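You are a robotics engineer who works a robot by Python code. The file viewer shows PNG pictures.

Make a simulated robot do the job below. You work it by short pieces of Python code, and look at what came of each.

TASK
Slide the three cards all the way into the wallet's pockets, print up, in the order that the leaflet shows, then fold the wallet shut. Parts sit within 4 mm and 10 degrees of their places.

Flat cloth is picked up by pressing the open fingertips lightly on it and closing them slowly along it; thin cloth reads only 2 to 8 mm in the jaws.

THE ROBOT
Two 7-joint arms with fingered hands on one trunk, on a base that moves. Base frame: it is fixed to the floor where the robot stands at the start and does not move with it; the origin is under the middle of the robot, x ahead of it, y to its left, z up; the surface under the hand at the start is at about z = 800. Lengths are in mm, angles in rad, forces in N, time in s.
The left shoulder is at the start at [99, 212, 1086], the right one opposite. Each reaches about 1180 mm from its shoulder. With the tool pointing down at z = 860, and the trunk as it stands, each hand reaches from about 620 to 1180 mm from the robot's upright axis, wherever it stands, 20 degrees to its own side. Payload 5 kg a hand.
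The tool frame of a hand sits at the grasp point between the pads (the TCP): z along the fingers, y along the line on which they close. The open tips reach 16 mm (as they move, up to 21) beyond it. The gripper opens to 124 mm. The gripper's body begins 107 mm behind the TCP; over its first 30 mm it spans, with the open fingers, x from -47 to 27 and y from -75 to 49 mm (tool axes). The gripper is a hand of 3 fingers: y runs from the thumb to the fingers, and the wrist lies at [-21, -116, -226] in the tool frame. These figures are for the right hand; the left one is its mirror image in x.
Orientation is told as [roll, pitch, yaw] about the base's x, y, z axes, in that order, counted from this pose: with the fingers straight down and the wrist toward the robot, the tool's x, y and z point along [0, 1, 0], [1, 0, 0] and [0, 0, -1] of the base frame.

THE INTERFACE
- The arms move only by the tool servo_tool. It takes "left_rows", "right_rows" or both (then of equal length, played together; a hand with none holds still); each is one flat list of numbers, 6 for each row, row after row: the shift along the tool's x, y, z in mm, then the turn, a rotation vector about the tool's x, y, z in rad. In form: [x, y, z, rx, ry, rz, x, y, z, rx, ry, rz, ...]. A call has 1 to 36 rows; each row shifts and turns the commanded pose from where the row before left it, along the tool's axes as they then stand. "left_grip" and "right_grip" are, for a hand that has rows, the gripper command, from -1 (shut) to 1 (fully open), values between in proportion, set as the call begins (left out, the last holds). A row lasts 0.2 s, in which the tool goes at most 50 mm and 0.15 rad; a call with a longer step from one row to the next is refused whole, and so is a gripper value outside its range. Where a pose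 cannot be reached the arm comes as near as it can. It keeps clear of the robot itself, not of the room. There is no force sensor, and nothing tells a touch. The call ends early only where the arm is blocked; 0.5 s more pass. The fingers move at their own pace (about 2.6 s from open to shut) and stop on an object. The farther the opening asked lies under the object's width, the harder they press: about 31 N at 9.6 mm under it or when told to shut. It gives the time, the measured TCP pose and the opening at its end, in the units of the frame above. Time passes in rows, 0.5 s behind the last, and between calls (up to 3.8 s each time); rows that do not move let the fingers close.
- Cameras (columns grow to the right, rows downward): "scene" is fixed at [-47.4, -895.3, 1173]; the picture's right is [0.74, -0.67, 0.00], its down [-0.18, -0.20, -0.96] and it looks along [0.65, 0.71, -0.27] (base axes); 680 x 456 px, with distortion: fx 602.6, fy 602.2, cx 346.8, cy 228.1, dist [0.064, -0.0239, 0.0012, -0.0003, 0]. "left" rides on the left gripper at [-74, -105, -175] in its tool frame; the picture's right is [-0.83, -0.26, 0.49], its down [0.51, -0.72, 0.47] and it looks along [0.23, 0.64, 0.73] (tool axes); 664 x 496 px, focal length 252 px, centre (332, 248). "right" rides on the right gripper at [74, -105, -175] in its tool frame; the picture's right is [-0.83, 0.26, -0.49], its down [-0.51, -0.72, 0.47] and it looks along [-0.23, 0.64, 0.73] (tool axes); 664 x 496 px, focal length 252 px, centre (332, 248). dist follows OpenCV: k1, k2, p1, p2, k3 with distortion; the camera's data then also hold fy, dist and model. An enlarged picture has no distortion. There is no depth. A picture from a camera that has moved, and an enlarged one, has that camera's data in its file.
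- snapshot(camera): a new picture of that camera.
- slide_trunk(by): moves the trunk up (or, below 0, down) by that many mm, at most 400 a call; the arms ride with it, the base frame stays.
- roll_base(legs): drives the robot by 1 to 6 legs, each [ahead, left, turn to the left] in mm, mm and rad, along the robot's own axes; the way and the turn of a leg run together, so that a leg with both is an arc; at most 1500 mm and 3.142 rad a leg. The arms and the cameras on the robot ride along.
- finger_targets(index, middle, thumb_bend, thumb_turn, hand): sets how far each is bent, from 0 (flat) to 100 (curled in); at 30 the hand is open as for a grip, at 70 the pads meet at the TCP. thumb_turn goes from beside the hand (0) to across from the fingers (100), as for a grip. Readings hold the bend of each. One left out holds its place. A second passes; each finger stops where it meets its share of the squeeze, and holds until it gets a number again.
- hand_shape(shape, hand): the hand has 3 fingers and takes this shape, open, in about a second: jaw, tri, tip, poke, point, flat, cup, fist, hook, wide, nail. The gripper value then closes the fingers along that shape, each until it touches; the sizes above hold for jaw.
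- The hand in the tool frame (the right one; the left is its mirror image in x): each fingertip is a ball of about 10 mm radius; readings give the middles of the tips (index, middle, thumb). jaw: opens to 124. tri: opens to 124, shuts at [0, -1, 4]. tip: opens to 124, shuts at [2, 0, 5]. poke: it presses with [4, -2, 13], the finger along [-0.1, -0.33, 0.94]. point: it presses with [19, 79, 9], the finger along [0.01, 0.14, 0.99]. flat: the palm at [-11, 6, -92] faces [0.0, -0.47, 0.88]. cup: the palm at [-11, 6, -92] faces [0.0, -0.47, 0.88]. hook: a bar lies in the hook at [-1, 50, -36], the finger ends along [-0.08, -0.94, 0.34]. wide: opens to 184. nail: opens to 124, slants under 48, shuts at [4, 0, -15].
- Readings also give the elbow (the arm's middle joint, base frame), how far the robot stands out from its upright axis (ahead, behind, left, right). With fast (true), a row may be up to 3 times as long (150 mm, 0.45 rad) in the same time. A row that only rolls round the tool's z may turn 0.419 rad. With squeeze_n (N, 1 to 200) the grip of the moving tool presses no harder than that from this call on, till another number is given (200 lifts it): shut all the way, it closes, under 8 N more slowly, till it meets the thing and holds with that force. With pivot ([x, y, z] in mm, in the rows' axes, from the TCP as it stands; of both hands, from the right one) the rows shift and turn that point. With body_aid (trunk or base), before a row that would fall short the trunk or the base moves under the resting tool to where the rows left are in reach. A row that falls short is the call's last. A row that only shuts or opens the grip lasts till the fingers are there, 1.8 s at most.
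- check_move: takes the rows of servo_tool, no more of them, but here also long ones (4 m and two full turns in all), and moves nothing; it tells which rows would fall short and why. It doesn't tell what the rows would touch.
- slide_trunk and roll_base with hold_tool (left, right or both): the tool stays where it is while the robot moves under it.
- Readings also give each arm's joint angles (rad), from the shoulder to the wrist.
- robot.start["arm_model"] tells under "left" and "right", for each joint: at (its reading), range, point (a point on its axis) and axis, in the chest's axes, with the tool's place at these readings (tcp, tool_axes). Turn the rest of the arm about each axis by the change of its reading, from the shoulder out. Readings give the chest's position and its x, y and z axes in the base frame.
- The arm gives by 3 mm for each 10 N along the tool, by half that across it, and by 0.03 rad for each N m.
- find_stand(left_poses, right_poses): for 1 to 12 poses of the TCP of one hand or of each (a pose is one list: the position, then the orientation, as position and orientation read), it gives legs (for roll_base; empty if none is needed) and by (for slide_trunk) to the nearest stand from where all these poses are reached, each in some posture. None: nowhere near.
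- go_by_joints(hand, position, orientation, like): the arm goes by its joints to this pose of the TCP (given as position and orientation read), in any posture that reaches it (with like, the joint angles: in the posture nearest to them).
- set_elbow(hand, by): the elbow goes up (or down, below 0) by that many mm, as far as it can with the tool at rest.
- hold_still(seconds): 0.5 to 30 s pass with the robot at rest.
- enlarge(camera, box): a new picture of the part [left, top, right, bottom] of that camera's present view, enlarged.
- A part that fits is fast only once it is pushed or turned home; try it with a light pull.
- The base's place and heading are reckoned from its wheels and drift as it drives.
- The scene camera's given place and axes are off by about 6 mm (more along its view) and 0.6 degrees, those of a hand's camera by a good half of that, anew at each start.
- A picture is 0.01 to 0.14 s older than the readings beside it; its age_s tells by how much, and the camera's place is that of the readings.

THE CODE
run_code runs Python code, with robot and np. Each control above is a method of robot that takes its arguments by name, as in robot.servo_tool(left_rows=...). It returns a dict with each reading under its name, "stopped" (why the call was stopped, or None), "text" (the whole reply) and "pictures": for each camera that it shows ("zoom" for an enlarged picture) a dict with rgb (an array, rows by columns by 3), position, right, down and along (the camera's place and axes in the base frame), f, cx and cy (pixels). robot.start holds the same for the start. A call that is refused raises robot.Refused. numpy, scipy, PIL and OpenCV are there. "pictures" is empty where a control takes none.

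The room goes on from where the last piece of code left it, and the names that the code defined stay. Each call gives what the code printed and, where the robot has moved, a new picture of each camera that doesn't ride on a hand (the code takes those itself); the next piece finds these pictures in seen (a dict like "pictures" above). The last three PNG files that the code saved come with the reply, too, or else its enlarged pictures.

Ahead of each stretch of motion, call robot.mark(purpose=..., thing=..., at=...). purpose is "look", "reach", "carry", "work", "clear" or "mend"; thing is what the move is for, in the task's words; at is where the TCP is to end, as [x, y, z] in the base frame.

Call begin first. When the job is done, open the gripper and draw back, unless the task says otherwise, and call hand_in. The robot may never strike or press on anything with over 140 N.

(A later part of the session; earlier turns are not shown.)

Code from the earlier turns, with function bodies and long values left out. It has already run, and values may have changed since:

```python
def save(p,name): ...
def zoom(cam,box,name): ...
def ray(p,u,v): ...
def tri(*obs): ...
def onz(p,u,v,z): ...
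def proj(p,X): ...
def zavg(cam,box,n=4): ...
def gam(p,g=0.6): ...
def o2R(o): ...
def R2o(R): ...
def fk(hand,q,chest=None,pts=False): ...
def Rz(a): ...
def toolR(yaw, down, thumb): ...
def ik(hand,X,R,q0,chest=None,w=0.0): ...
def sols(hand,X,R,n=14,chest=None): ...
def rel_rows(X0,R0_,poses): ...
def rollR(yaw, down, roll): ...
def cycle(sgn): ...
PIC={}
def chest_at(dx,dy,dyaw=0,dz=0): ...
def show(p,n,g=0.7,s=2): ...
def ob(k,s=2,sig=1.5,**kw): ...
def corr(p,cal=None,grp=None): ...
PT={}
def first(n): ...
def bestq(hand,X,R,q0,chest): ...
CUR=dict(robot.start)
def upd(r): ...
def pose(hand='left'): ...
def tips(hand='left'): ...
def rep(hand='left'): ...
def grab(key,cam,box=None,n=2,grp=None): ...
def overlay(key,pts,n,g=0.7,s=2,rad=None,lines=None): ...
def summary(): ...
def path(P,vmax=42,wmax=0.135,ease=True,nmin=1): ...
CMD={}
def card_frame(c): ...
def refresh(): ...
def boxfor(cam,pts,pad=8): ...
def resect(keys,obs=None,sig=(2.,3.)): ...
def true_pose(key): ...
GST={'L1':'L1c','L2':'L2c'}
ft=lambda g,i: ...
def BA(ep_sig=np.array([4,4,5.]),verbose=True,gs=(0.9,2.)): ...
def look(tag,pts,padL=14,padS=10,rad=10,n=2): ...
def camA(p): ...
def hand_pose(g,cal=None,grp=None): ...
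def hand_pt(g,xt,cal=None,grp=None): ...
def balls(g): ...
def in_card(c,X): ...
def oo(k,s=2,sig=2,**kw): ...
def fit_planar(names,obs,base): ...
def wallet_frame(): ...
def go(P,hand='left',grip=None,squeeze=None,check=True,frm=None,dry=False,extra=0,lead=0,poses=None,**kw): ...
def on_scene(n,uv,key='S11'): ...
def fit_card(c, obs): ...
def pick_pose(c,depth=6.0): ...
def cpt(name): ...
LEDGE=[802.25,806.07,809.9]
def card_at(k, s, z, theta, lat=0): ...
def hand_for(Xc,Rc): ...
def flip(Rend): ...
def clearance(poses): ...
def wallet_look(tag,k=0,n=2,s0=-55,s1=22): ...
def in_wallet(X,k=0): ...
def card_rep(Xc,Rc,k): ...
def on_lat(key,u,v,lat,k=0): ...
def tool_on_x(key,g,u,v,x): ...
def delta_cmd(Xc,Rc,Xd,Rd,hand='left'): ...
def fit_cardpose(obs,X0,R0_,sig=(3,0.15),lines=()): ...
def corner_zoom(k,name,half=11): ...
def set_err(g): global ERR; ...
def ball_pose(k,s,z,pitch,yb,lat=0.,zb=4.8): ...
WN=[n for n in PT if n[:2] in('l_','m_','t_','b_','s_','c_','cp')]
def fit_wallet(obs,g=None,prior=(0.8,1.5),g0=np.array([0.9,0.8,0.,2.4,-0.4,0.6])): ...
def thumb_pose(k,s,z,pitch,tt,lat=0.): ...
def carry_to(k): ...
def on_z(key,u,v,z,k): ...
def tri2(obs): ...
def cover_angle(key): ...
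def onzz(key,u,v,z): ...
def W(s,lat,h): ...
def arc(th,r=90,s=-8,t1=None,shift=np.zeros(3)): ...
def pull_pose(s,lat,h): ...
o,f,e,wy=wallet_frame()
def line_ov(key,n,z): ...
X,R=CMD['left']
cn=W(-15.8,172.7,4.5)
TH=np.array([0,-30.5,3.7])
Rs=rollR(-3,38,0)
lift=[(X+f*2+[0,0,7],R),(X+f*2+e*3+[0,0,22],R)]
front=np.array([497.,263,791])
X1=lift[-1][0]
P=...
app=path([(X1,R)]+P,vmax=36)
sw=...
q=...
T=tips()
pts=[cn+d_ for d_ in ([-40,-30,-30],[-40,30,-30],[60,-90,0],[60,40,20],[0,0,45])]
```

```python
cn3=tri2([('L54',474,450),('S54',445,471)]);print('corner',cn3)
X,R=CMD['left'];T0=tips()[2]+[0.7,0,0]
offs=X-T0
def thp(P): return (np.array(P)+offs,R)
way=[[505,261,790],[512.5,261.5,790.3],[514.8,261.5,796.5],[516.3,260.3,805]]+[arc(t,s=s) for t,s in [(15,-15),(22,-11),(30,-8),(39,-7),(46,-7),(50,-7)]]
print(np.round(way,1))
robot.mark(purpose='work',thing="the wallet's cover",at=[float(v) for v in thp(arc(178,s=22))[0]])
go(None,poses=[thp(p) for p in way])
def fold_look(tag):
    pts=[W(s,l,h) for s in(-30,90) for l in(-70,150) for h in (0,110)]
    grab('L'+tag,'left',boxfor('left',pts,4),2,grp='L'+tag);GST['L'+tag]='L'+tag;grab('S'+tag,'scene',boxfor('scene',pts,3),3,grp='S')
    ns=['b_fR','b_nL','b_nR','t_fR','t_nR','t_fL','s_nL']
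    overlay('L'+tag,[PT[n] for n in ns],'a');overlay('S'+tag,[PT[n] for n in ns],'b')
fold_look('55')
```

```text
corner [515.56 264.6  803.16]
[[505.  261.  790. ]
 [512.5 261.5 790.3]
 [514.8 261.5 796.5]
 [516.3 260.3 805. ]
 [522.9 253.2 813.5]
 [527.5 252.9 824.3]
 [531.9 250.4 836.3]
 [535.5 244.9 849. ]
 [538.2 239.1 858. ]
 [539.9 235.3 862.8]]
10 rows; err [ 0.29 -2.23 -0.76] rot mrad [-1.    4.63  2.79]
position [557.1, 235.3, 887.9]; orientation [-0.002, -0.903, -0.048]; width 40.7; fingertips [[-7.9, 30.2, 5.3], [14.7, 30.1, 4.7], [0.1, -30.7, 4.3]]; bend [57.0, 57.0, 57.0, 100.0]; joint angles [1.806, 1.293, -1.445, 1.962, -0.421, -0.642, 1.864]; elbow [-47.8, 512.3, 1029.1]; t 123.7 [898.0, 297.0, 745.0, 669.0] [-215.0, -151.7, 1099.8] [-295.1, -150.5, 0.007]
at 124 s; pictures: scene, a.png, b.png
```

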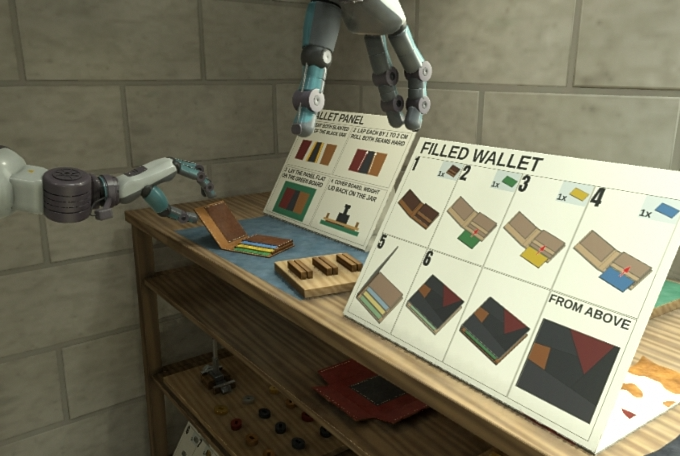

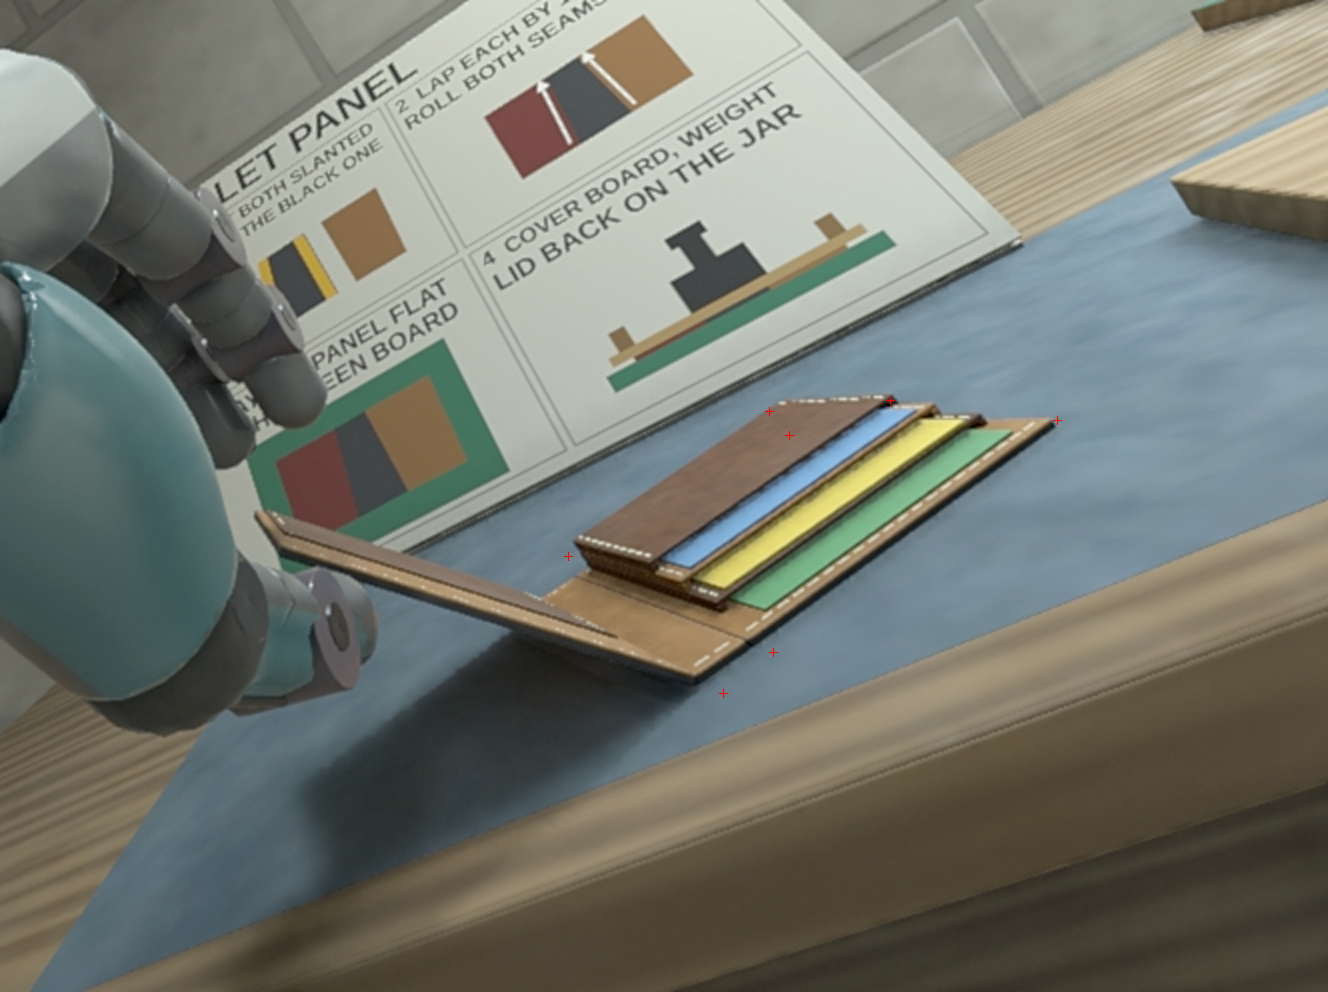

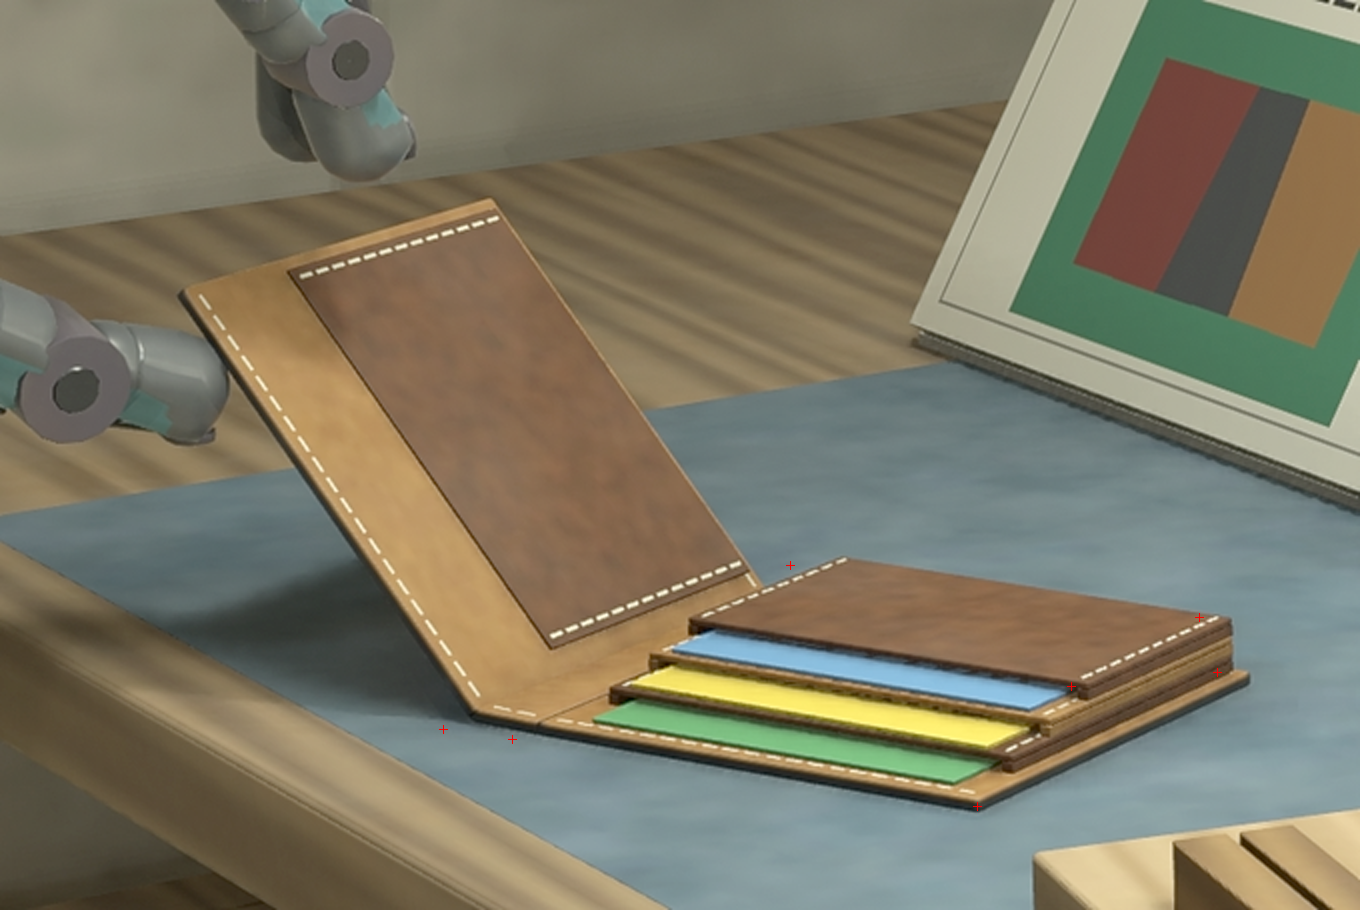

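```python
obs=oo('L55',b_nR=(1054,418),t_fR=(778,401),t_nR=(891,396),t_fL=(574,541),t_nL=(650,561),b_nL=(746,637),s_nL=(693,676))+oo('S55',b_nR=(978,802),b_fR=(1249,672),t_fR=(1231,618),t_nR=(1086,686),t_fL=(847,557),t_nL=(689,619),l_nL=(609,690),b_nL=(539,722),s_nL=(477,712))
fit_wallet(obs,'L55',g0=np.zeros(6),prior=(1.2,2.))
set_err('L55')
o,f,e,wy=wallet_frame();print(o,wy)
def rel(P): 
    a=in_wallet(P,0);a[:,2]+=LEDGE[0]-799.8;return a.round(1)
def on_s(key,u,v,s):
    c,dd=ray(corr(PIC[key]),u/2,v/2);t=(s-(c-o)@f)/(dd@f);return rel(c+t*dd)[0]
print('corner',on_s('S55',187,288,-15.9),on_s('S55',494,198,79.5),'hinge2',on_s('S55',477,712,-15.9),'L',on_s('L55',276,543,-15.9),on_s('L55',260,510,79.5))
B=np.array([hand_pt('L55',ft('L55',i)) for i in range(3)]);print('balls',rel(B))
T=tips();overlay('S55',list(B),'a',rad=10.5);overlay('L55',list(B),'b',rad=10.5)
```

```text
wallet shift [-14.8   -0.36   2.17] cam [-0.51  1.61 -0.53  0.01 -0.39  0.18] res 2.0309674214103666
err [ 1.64  0.33 -0.9 ] [-1.36  4.76  4.18]
[608.6  117.33 806.07] 20.103293030899643
corner [-15.9 136.3  80.7] [ 79.5 136.5  80.5] hinge2 [-15.9  68.5   2.7] L [-15.9 138.   82.1] [ 79.5 136.1  80.1]
balls [[ 12.3 114.3 108.4]
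 [ 20.6 135.3 108.7]
 [-20.1 136.5  61.2]]
at 124 s; pictures: a.png, b.png
```

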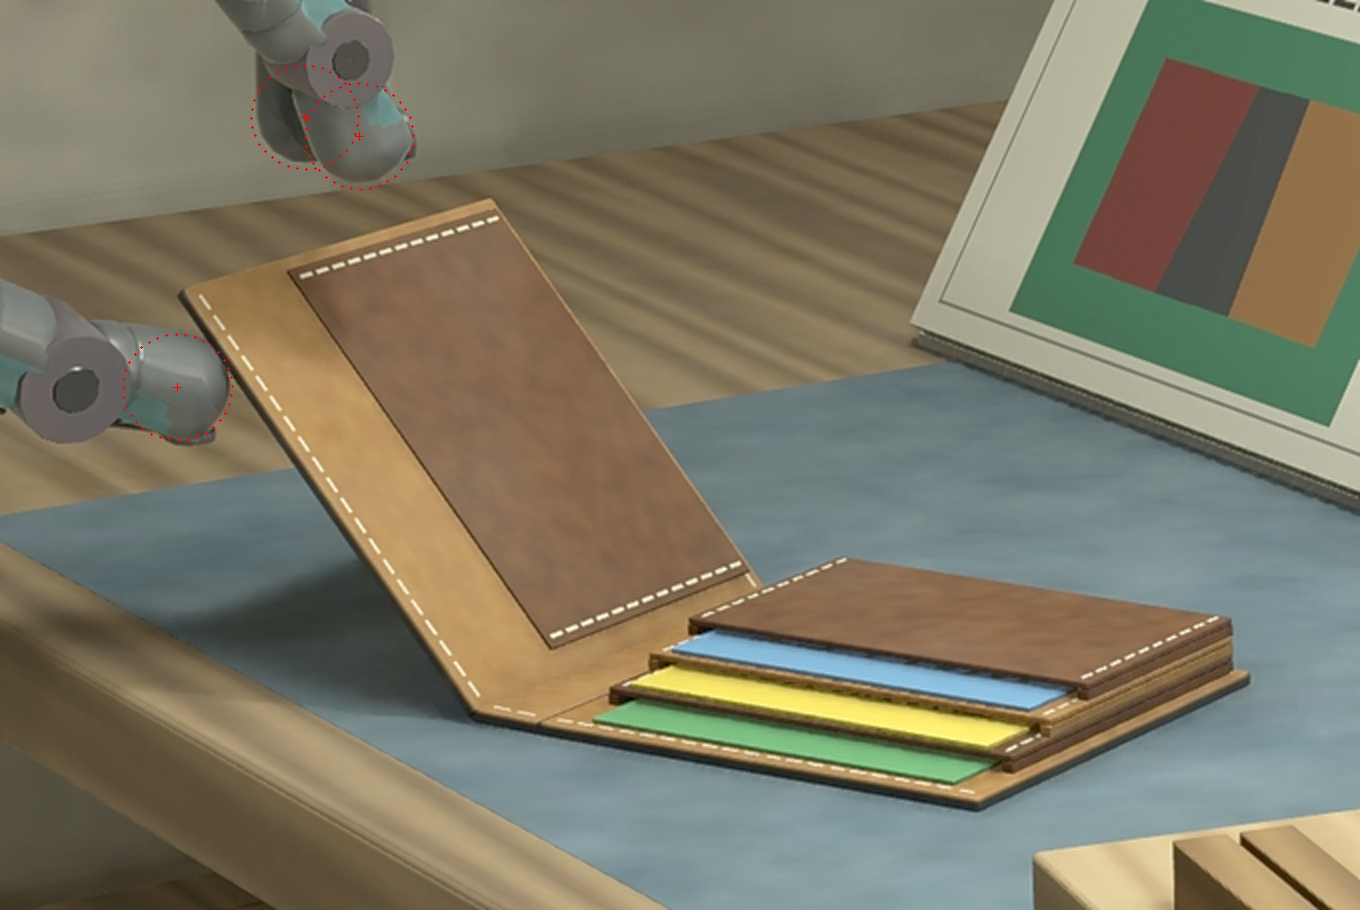

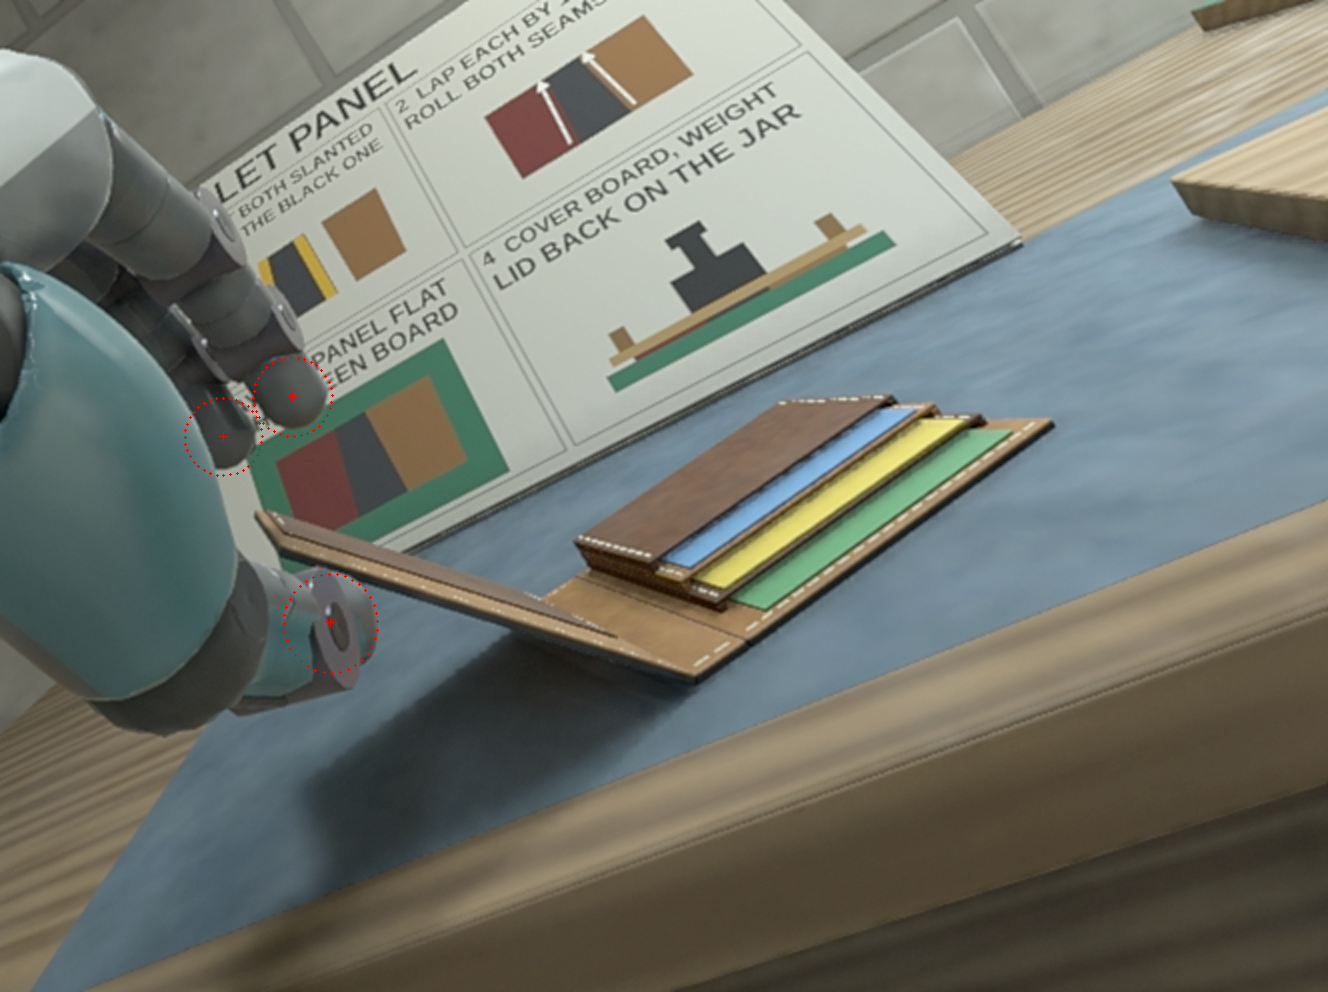

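```python
TH=np.array([0,-30.8,3.8])
def arc2(th,r,s,n=12.3,t1=None):
    t1=max(0,th-90) if t1 is None else t1;a=np.radians(th);b=np.radians(t1)
    return W(s,53.1+16*np.cos(b)+r*np.cos(a)+n*np.sin(a),1.3+16*np.sin(b)+r*np.sin(a)-n*np.cos(a))
def tp(P,yaw,pitch=38):
    R=rollR(yaw,pitch,0);return P-R@TH-ERR[0],ERR[1].T@R
print(tp(arc2(49,89.5,-20.1,11.6),-3)[0]-CMD['left'][0])
spec=[(49,89,-16,15.5,-6),(49,88,-4,17,-10),(50,87,10,17,-14),(55,86,20,15,-17),(64,85,23,12.3,-17),(74,85,23,12.3,-17),(84,85,23,12.3,-17),(94,84,23,12.3,-17),(103,83,23,12.3,-17),(108,83,23,12.3,-17)]
ps=[tp(arc2(t,r,s,n),y) for t,r,s,n,y in spec]
print([rel(p[0]+ERR[0]+p[1]@TH)[0].tolist() for p in ps])
robot.mark(purpose='work',thing="the wallet's cover",at=[float(v) for v in tp(arc2(179,82,23),-17)[0]])
go(None,poses=ps)
fold_look('56')
```

```text
[ 0.28 -0.02 -0.12]
[[-15.8, 139.2, 58.2], [-3.8, 139.7, 56.5], [10.2, 138.1, 57.0], [20.2, 130.8, 63.1], [23.2, 117.5, 72.2], [23.2, 104.4, 79.6], [23.2, 90.3, 84.5], [23.2, 75.5, 87.0], [23.2, 62.0, 88.5], [23.2, 54.4, 88.9]]
10 rows; err [ 0.06 -1.4  -0.49] rot mrad [2.64 5.16 5.62]
position [625.2, 169.9, 915.8]; orientation [0.006, -0.906, -0.3]; width 40.5; fingertips [[-7.9, 30.2, 5.3], [14.7, 30.1, 4.7], [0.1, -30.7, 4.3]]; bend [57.0, 57.0, 57.0, 100.0]; joint angles [1.937, 1.155, -1.496, 1.766, -0.497, -0.335, 1.955]; elbow [16.7, 486.3, 1031.3]; t 126.1 [969.0, 297.0, 716.0, 669.0] [-214.9, -151.8, 1099.1] [-295.1, -150.5, 0.007]
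at 126 s; pictures: scene, a.png, b.png
```

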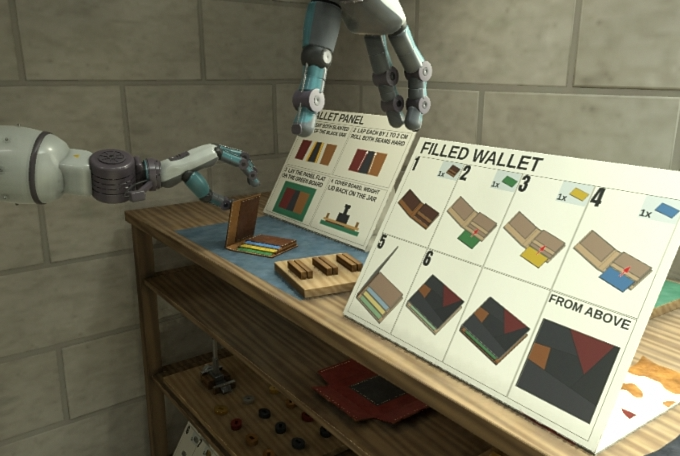

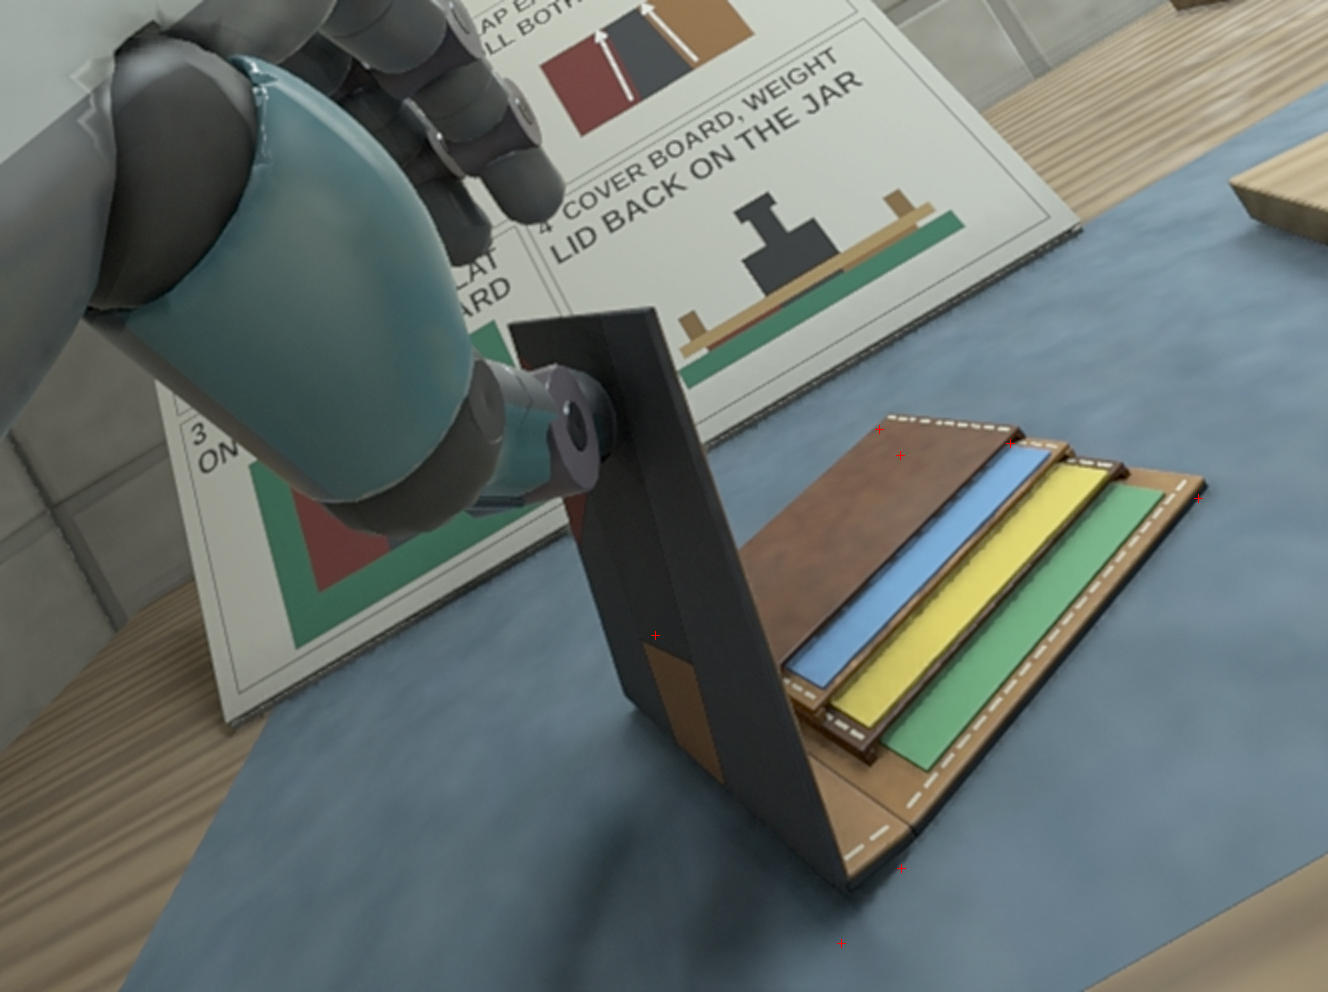

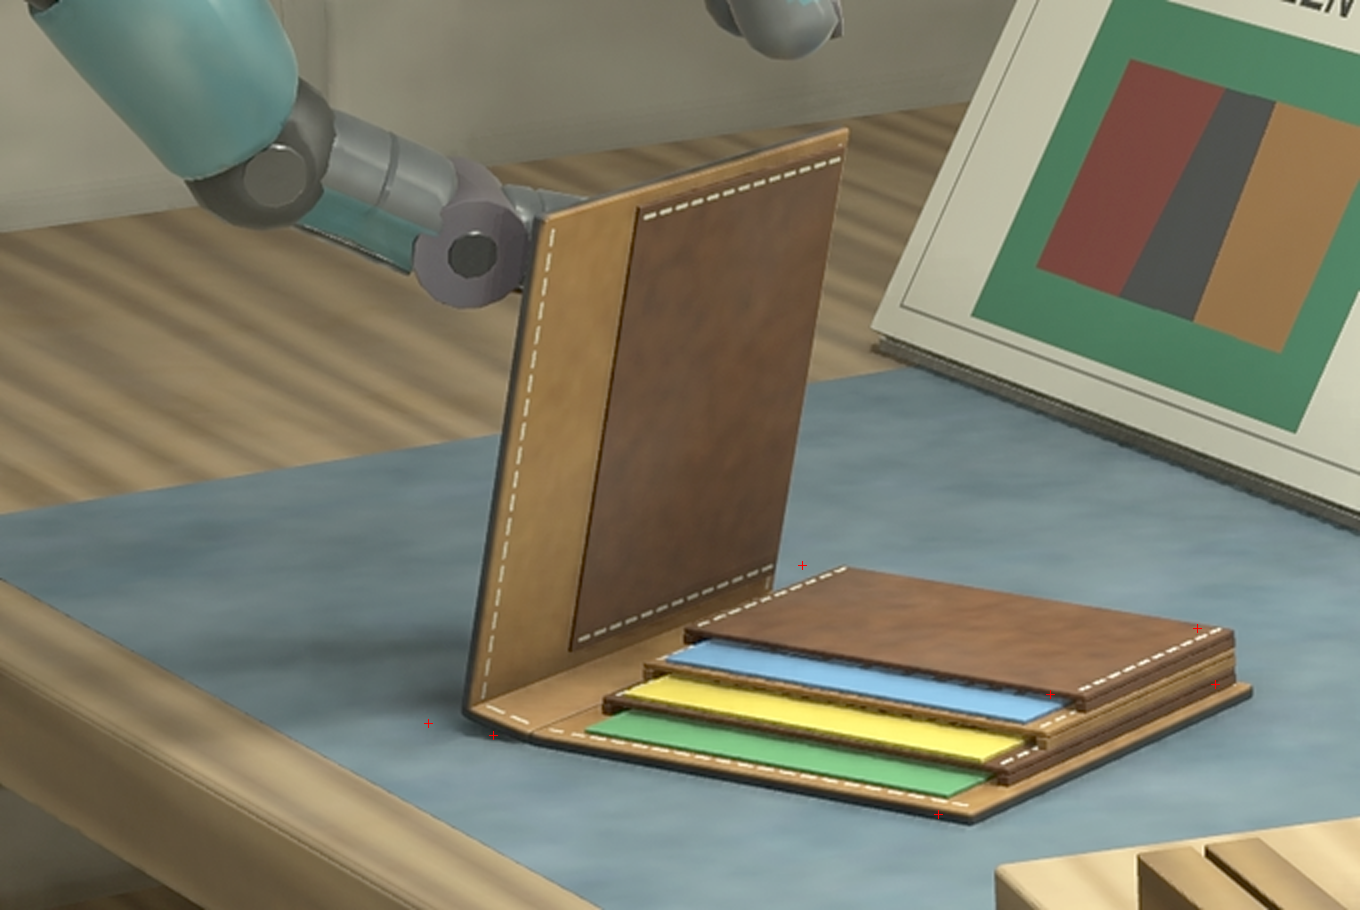

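```python
o_old,f_old,e_old=o.copy(),f.copy(),e.copy()
obs=oo('L56',b_nR=(1202,476),t_fR=(888,415),t_nR=(1019,427),m_nR=(1067,442),l_nR=(1123,461),b_nL=(912,826))+oo('S56',b_nR=(971,816),b_fR=(1251,684),t_fR=(1234,630),t_nR=(1084,699),t_fL=(847,567),t_nL=(684,630),l_nL=(603,701),b_nL=(534,733))
fit_wallet(obs,'L56',g0=np.zeros(6),prior=(1.2,2.))
set_err('L56')
o,f,e,wy=wallet_frame();print(o,wy,'shift along f,e',(o-o_old)@f_old,(o-o_old)@e_old)
print('corner',on_s('S56',546,215,-15.9),on_s('S56',848,129,79.5),'hinge2',on_s('S56',473,707,-15.9),'L',on_s('L56',655,307,-15.9),on_s('L56',845,876,-15.9))
B=np.array([hand_pt('L56',ft('L56',i)) for i in range(3)]);print('balls',rel(B))
print(PT['r_nL'],PT['r_fL'],PT['b_nR'],PT['b_fR'])
```

```text
wallet shift [-10.1   -5.43   1.3 ] cam [-0.65  0.66 -0.14  0.6   0.09 -0.95] res 2.3394455790688653
err [ 0.61 -0.26 -1.  ] [2.27 5.06 3.37]
[613.31 112.26 806.07] 19.237943668028816 shift along f,e 2.6728564977419564 -6.377856377399196
corner [-15.9  43.5 106.2] [ 79.5  44.1 105.4] hinge2 [-15.9  67.1   6. ] L [-15.9  43.4 105.6] [-15.9  68.3   5.8]
balls [[ 44.8  31.5 136. ]
 [ 57.7  50.  136.3]
 [ 18.7  60.7  88.7]]
[574.01  -6.62 817.45] [706.74 -48.26 817.47] [614.98  59.05 802.19] [704.98  90.71 802.27]
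at 126 s; pictures: none, as the robot has not moved
```

```python
print(tp(arc2(103,83.6,18.7,11.2),-17)[0]-CMD['left'][0])
spec=[(107,81.5,11.3),(114,79,11.4),(123,76.3,11.5),(133,73.5,11.6),(143,70.7,11.8),(153,68,12.2),(163,65.4,12.6),(171,63.4,12.8),(176,62.2,12.9),(179,61.6,12.9)]
ps=[tp(arc2(t,r,18.7,n),-17) for t,r,n in spec]
print([rel(p[0]+ERR[0]+p[1]@TH)[0].tolist() for p in ps])
robot.mark(purpose='work',thing="the wallet's cover",at=[float(v) for v in ps[-1][0]])
go(None,poses=ps)
def shut_look(tag):
    pts=[W(s,l,h) for s in(-25,90) for l in(-68,68) for h in (-2,35)]
    grab('L'+tag,'left',boxfor('left',pts,4),2,grp='L'+tag);GST['L'+tag]='L'+tag;grab('S'+tag,'scene',boxfor('scene',pts,2),4,grp='S')
    ns=['b_fR','b_nL','b_nR']
    overlay('L'+tag,[PT[n] for n in ns],'a');overlay('S'+tag,[PT[n] for n in ns],'b')
shut_look('57')
```

```text
[ 0.45  0.12 -0.  ]
[[18.8, 55.3, 87.1], [18.8, 45.9, 84.5], [18.8, 34.5, 80.2], [18.8, 23.1, 73.8], [18.8, 13.3, 66.0], [18.8, 5.3, 57.2], [18.8, -1.1, 47.7], [18.8, -5.1, 39.6], [18.8, -7.0, 34.4], [18.8, -8.0, 31.2]]
10 rows; err [ 0.64 -1.27  0.72] rot mrad [-1.08 -1.68  4.49]
position [648.9, 105.2, 859.4]; orientation [-0.002, -0.915, -0.294]; width 41.0; fingertips [[-7.9, 30.2, 5.3], [14.7, 30.1, 4.7], [0.0, -30.5, 1.9]]; bend [57.0, 57.0, 57.0, 100.0]; joint angles [1.871, 1.021, -1.506, 1.716, -0.599, -0.44, 2.007]; elbow [62.8, 449.9, 995.0]; t 128.4 [992.0, 297.0, 683.0, 669.0] [-213.0, -152.1, 1097.4] [-295.1, -150.5, 0.007]
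at 128 s; pictures: scene, a.png, b.png
```

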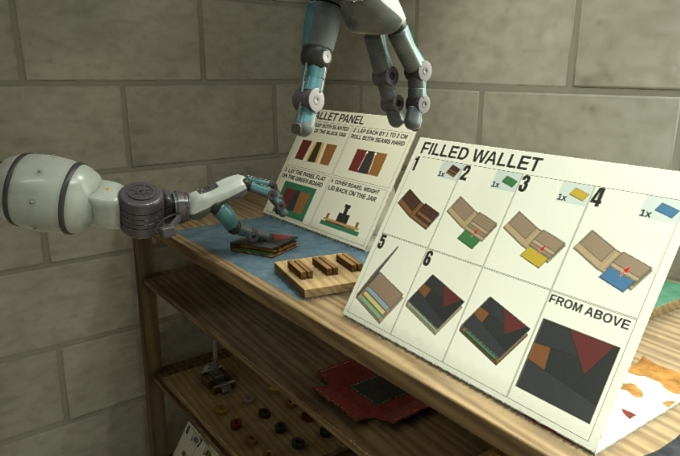

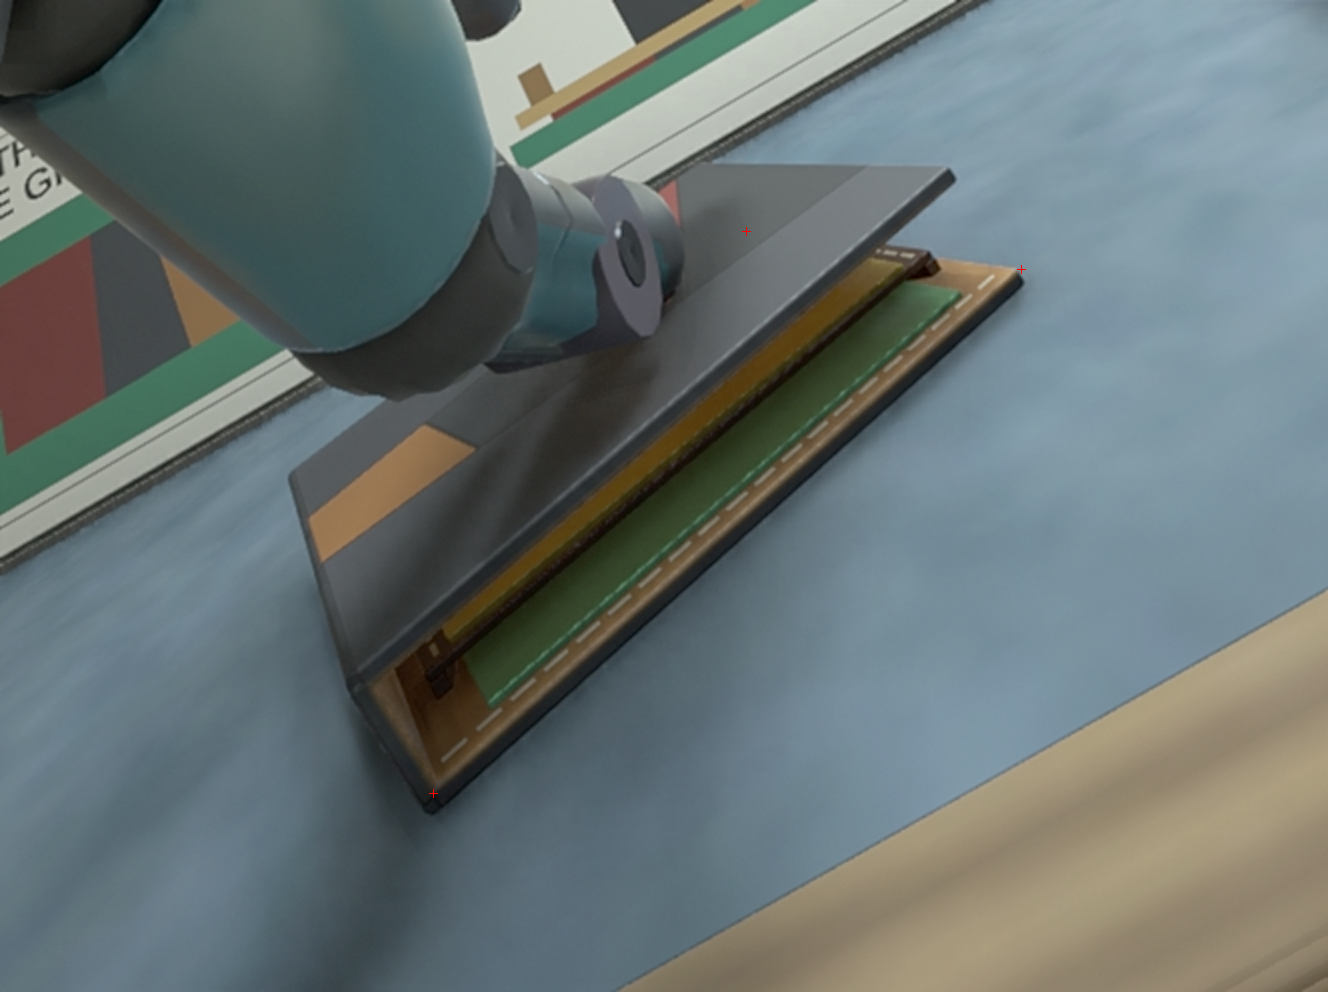

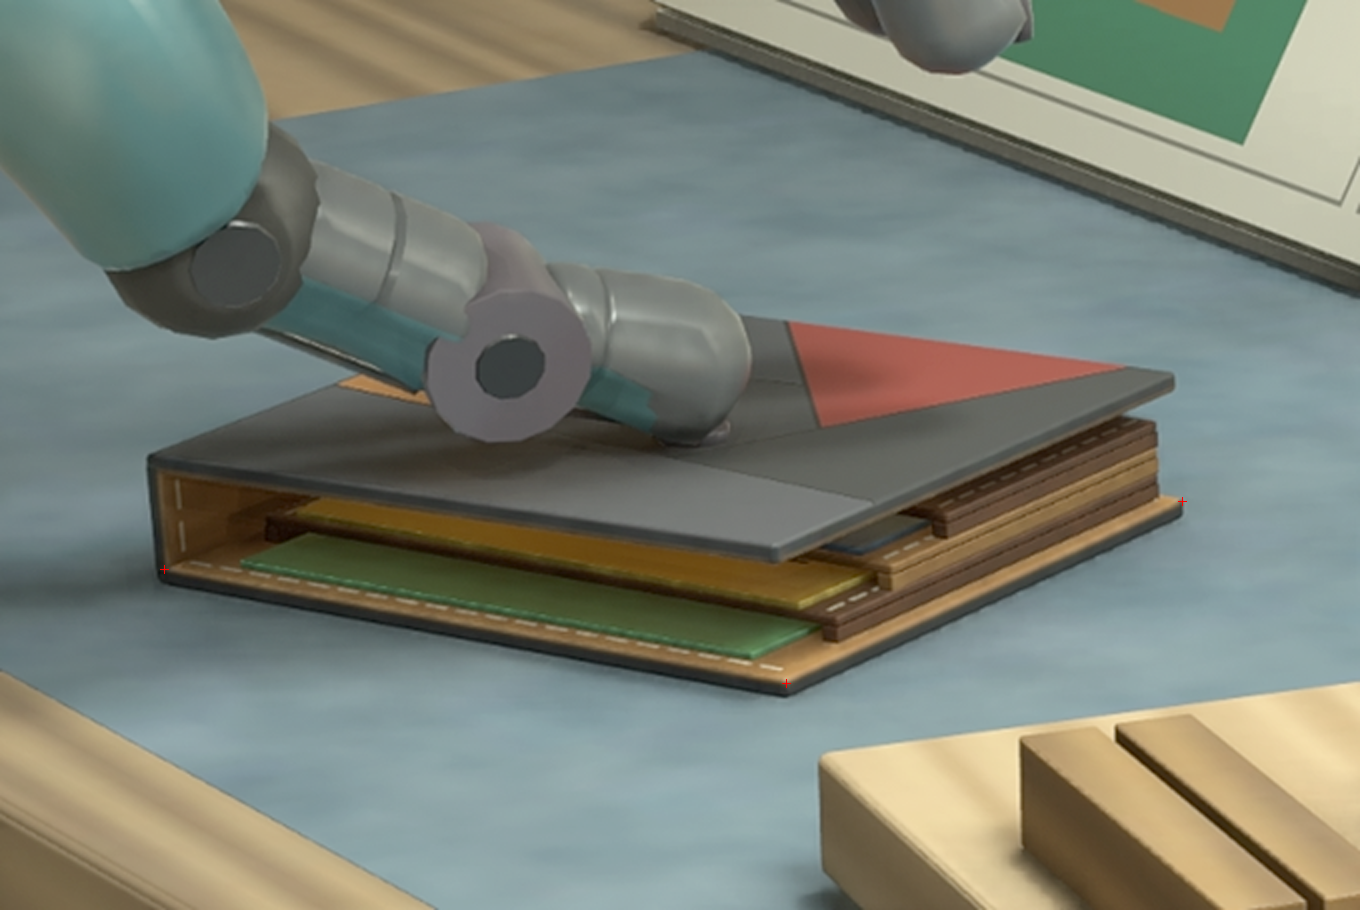

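```python
print('near-left',on_s('S57',151,456,-15.9),'near-right',on_s('S57',776,546,-15.9),'far-right',on_s('S57',1174,374,79.5))
print('L: near-left',on_s('L57',354,678,-15.9),'near-right',on_s('L57',947,167,-15.9))
resect(None,oo('L57',b_nR=(1018,269),b_nL=(433,793),l_nR=(930,254)))
set_err('L57')
print('balls',rel(np.array([hand_pt('L57',ft('L57',i)) for i in range(3)])))
print(rel(tri2([('L57',947,167),('S57',776,546)])),rel(tri2([('L57',354,678),('S57',151,456)])))
```

```text
near-left [-15.9  54.6  18.4] near-right [-15.9 -49.7  21.2] far-right [ 79.5 -49.5  20.9]
L: near-left [-15.9  54.5  18.5] near-right [-15.9 -49.   21.3]
resect [-0.81 -0.27  0.27  0.69 -0.06 -0.74] res 0.9970472336847962
err [ 0.82 -0.44 -0.1 ] [-1.34 -3.28  3.53]
balls [[ 45.3 -37.4  79.5]
 [ 58.2 -18.8  79.8]
 [ 18.   -7.6  33.4]]
[[-15.8 -49.6  21.2]] [[-16.   54.5  18.5]]
at 128 s; pictures: none, as the robot has not moved
```

```python
X,R=CMD['left']
ps=[(X+[0,0,-1.4],R),(X+[0,0,-2.6],R)]
robot.mark(purpose='work',thing="the wallet's cover",at=[float(v) for v in ps[-1][0]])
go(None,poses=ps)
shut_look('58')
```

```text
2 rows; err [ 0.84 -0.67  1.02] rot mrad [-2.25 -1.32  2.91]
position [649.1, 105.8, 857.1]; orientation [-0.004, -0.915, -0.294]; width 41.0; fingertips [[-7.9, 30.2, 5.3], [14.7, 30.1, 4.7], [0.0, -30.5, 1.9]]; bend [57.0, 57.0, 57.0, 100.0]; joint angles [1.866, 1.019, -1.503, 1.712, -0.602, -0.438, 2.009]; elbow [62.9, 452.7, 993.4]; t 129.0 [992.0, 297.0, 683.0, 669.0] [-212.9, -152.2, 1097.4] [-295.2, -150.5, 0.007]
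at 129 s; pictures: scene, a.png, b.png
```

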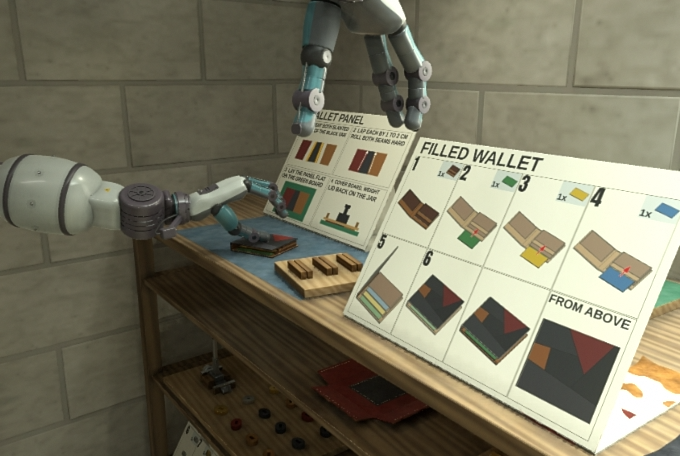

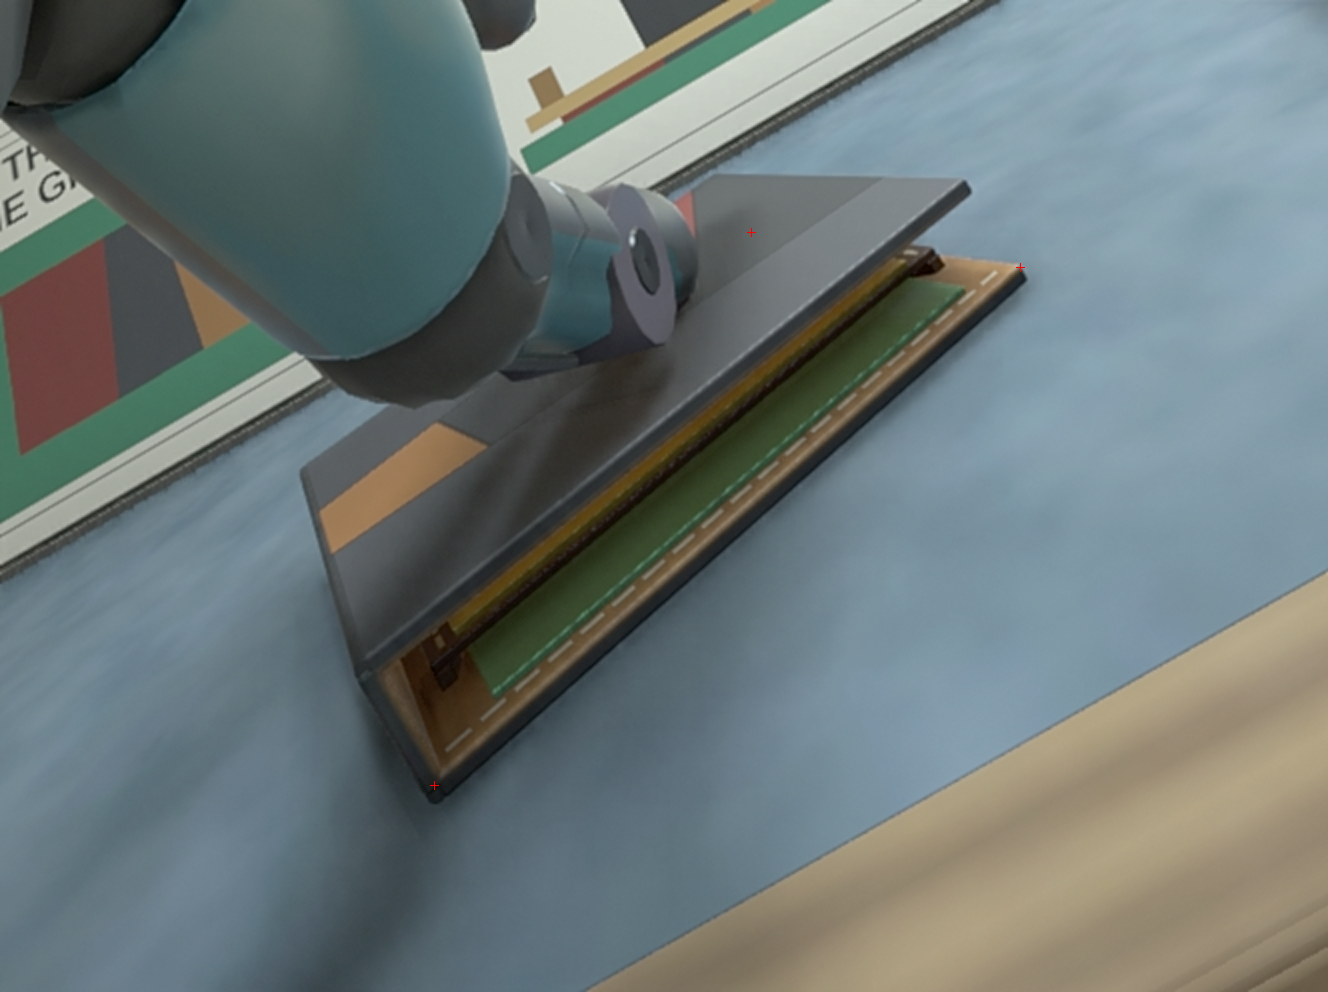

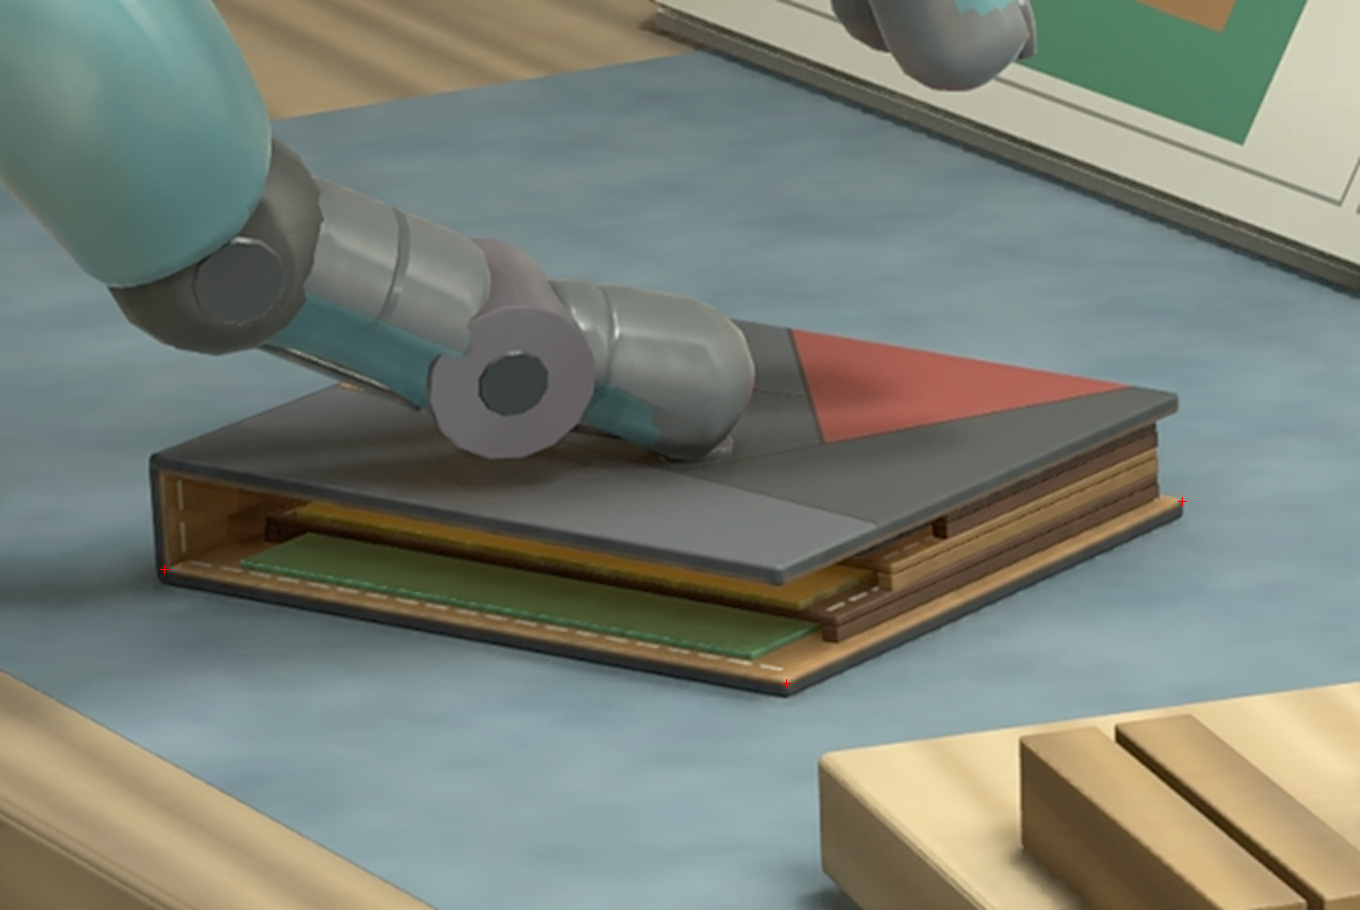

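```python
print('near-left',on_s('S58',153,457,-15.9),'near-right',on_s('S58',780,569,-15.9),'far-right',on_s('S58',1178,395,79.5))
X,R=CMD['left']
Xf=np.array([540,135,985.]);Rf=rollR(-8,52,0)
robot.mark(purpose='clear',thing='the wallet',at=[float(v) for v in Xf])
go(None,poses=[(X+[-1,0,8],R),(X+[-6,2,26],R)])
go([(X+[-35,10,75],rollR(-14,43,0)),(Xf,Rf)],grip=1,nmin=8)
shut_look('59')
grab('R59','right',boxfor('right',[W(s,l,h) for s in(-25,90) for l in(-68,68) for h in (-2,25)],4),3);show(PIC['R59'],'c')
```

```text
near-left [-15.9  54.2  18.3] near-right [-15.9 -50.2  18.1] far-right [ 79.5 -50.1  18. ]
2 rows; err [ 0.24 -1.47  1.42] rot mrad [0.38 1.01 5.29]
position [642.5, 107.0, 883.5]; orientation [-0.001, -0.912, -0.294]; width 40.9; fingertips [[-7.9, 30.2, 5.3], [14.7, 30.1, 4.7], [0.0, -30.5, 1.9]]; bend [57.0, 57.0, 57.0, 100.0]; joint angles [1.913, 1.042, -1.517, 1.749, -0.518, -0.44, 1.948]; elbow [56.7, 458.0, 1009.4]; t 129.9 [986.0, 298.0, 689.0, 669.0] [-213.2, -152.3, 1097.5] [-295.2, -150.5, 0.007]
8 rows; err [ 1.4 -2.5  1.9] rot mrad [0.03 0.22 0.63]
position [541.4, 132.5, 986.9]; orientation [0.0, -0.663, -0.139]; width 122.2; fingertips [[-9.0, 70.7, 3.4], [15.0, 71.5, 5.0], [-0.2, -71.5, 1.9]]; bend [31.0, 30.0, 30.0, 97.0]; joint angles [2.457, 1.196, -1.854, 2.073, 0.361, -0.73, 1.398]; elbow [-1.5, 493.4, 1126.1]; t 132.0 [914.0, 297.0, 730.0, 669.0] [-215.3, -151.2, 1096.8] [-295.1, -150.5, 0.007]
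at 132 s; pictures: scene, a.png, b.png, c.png
```

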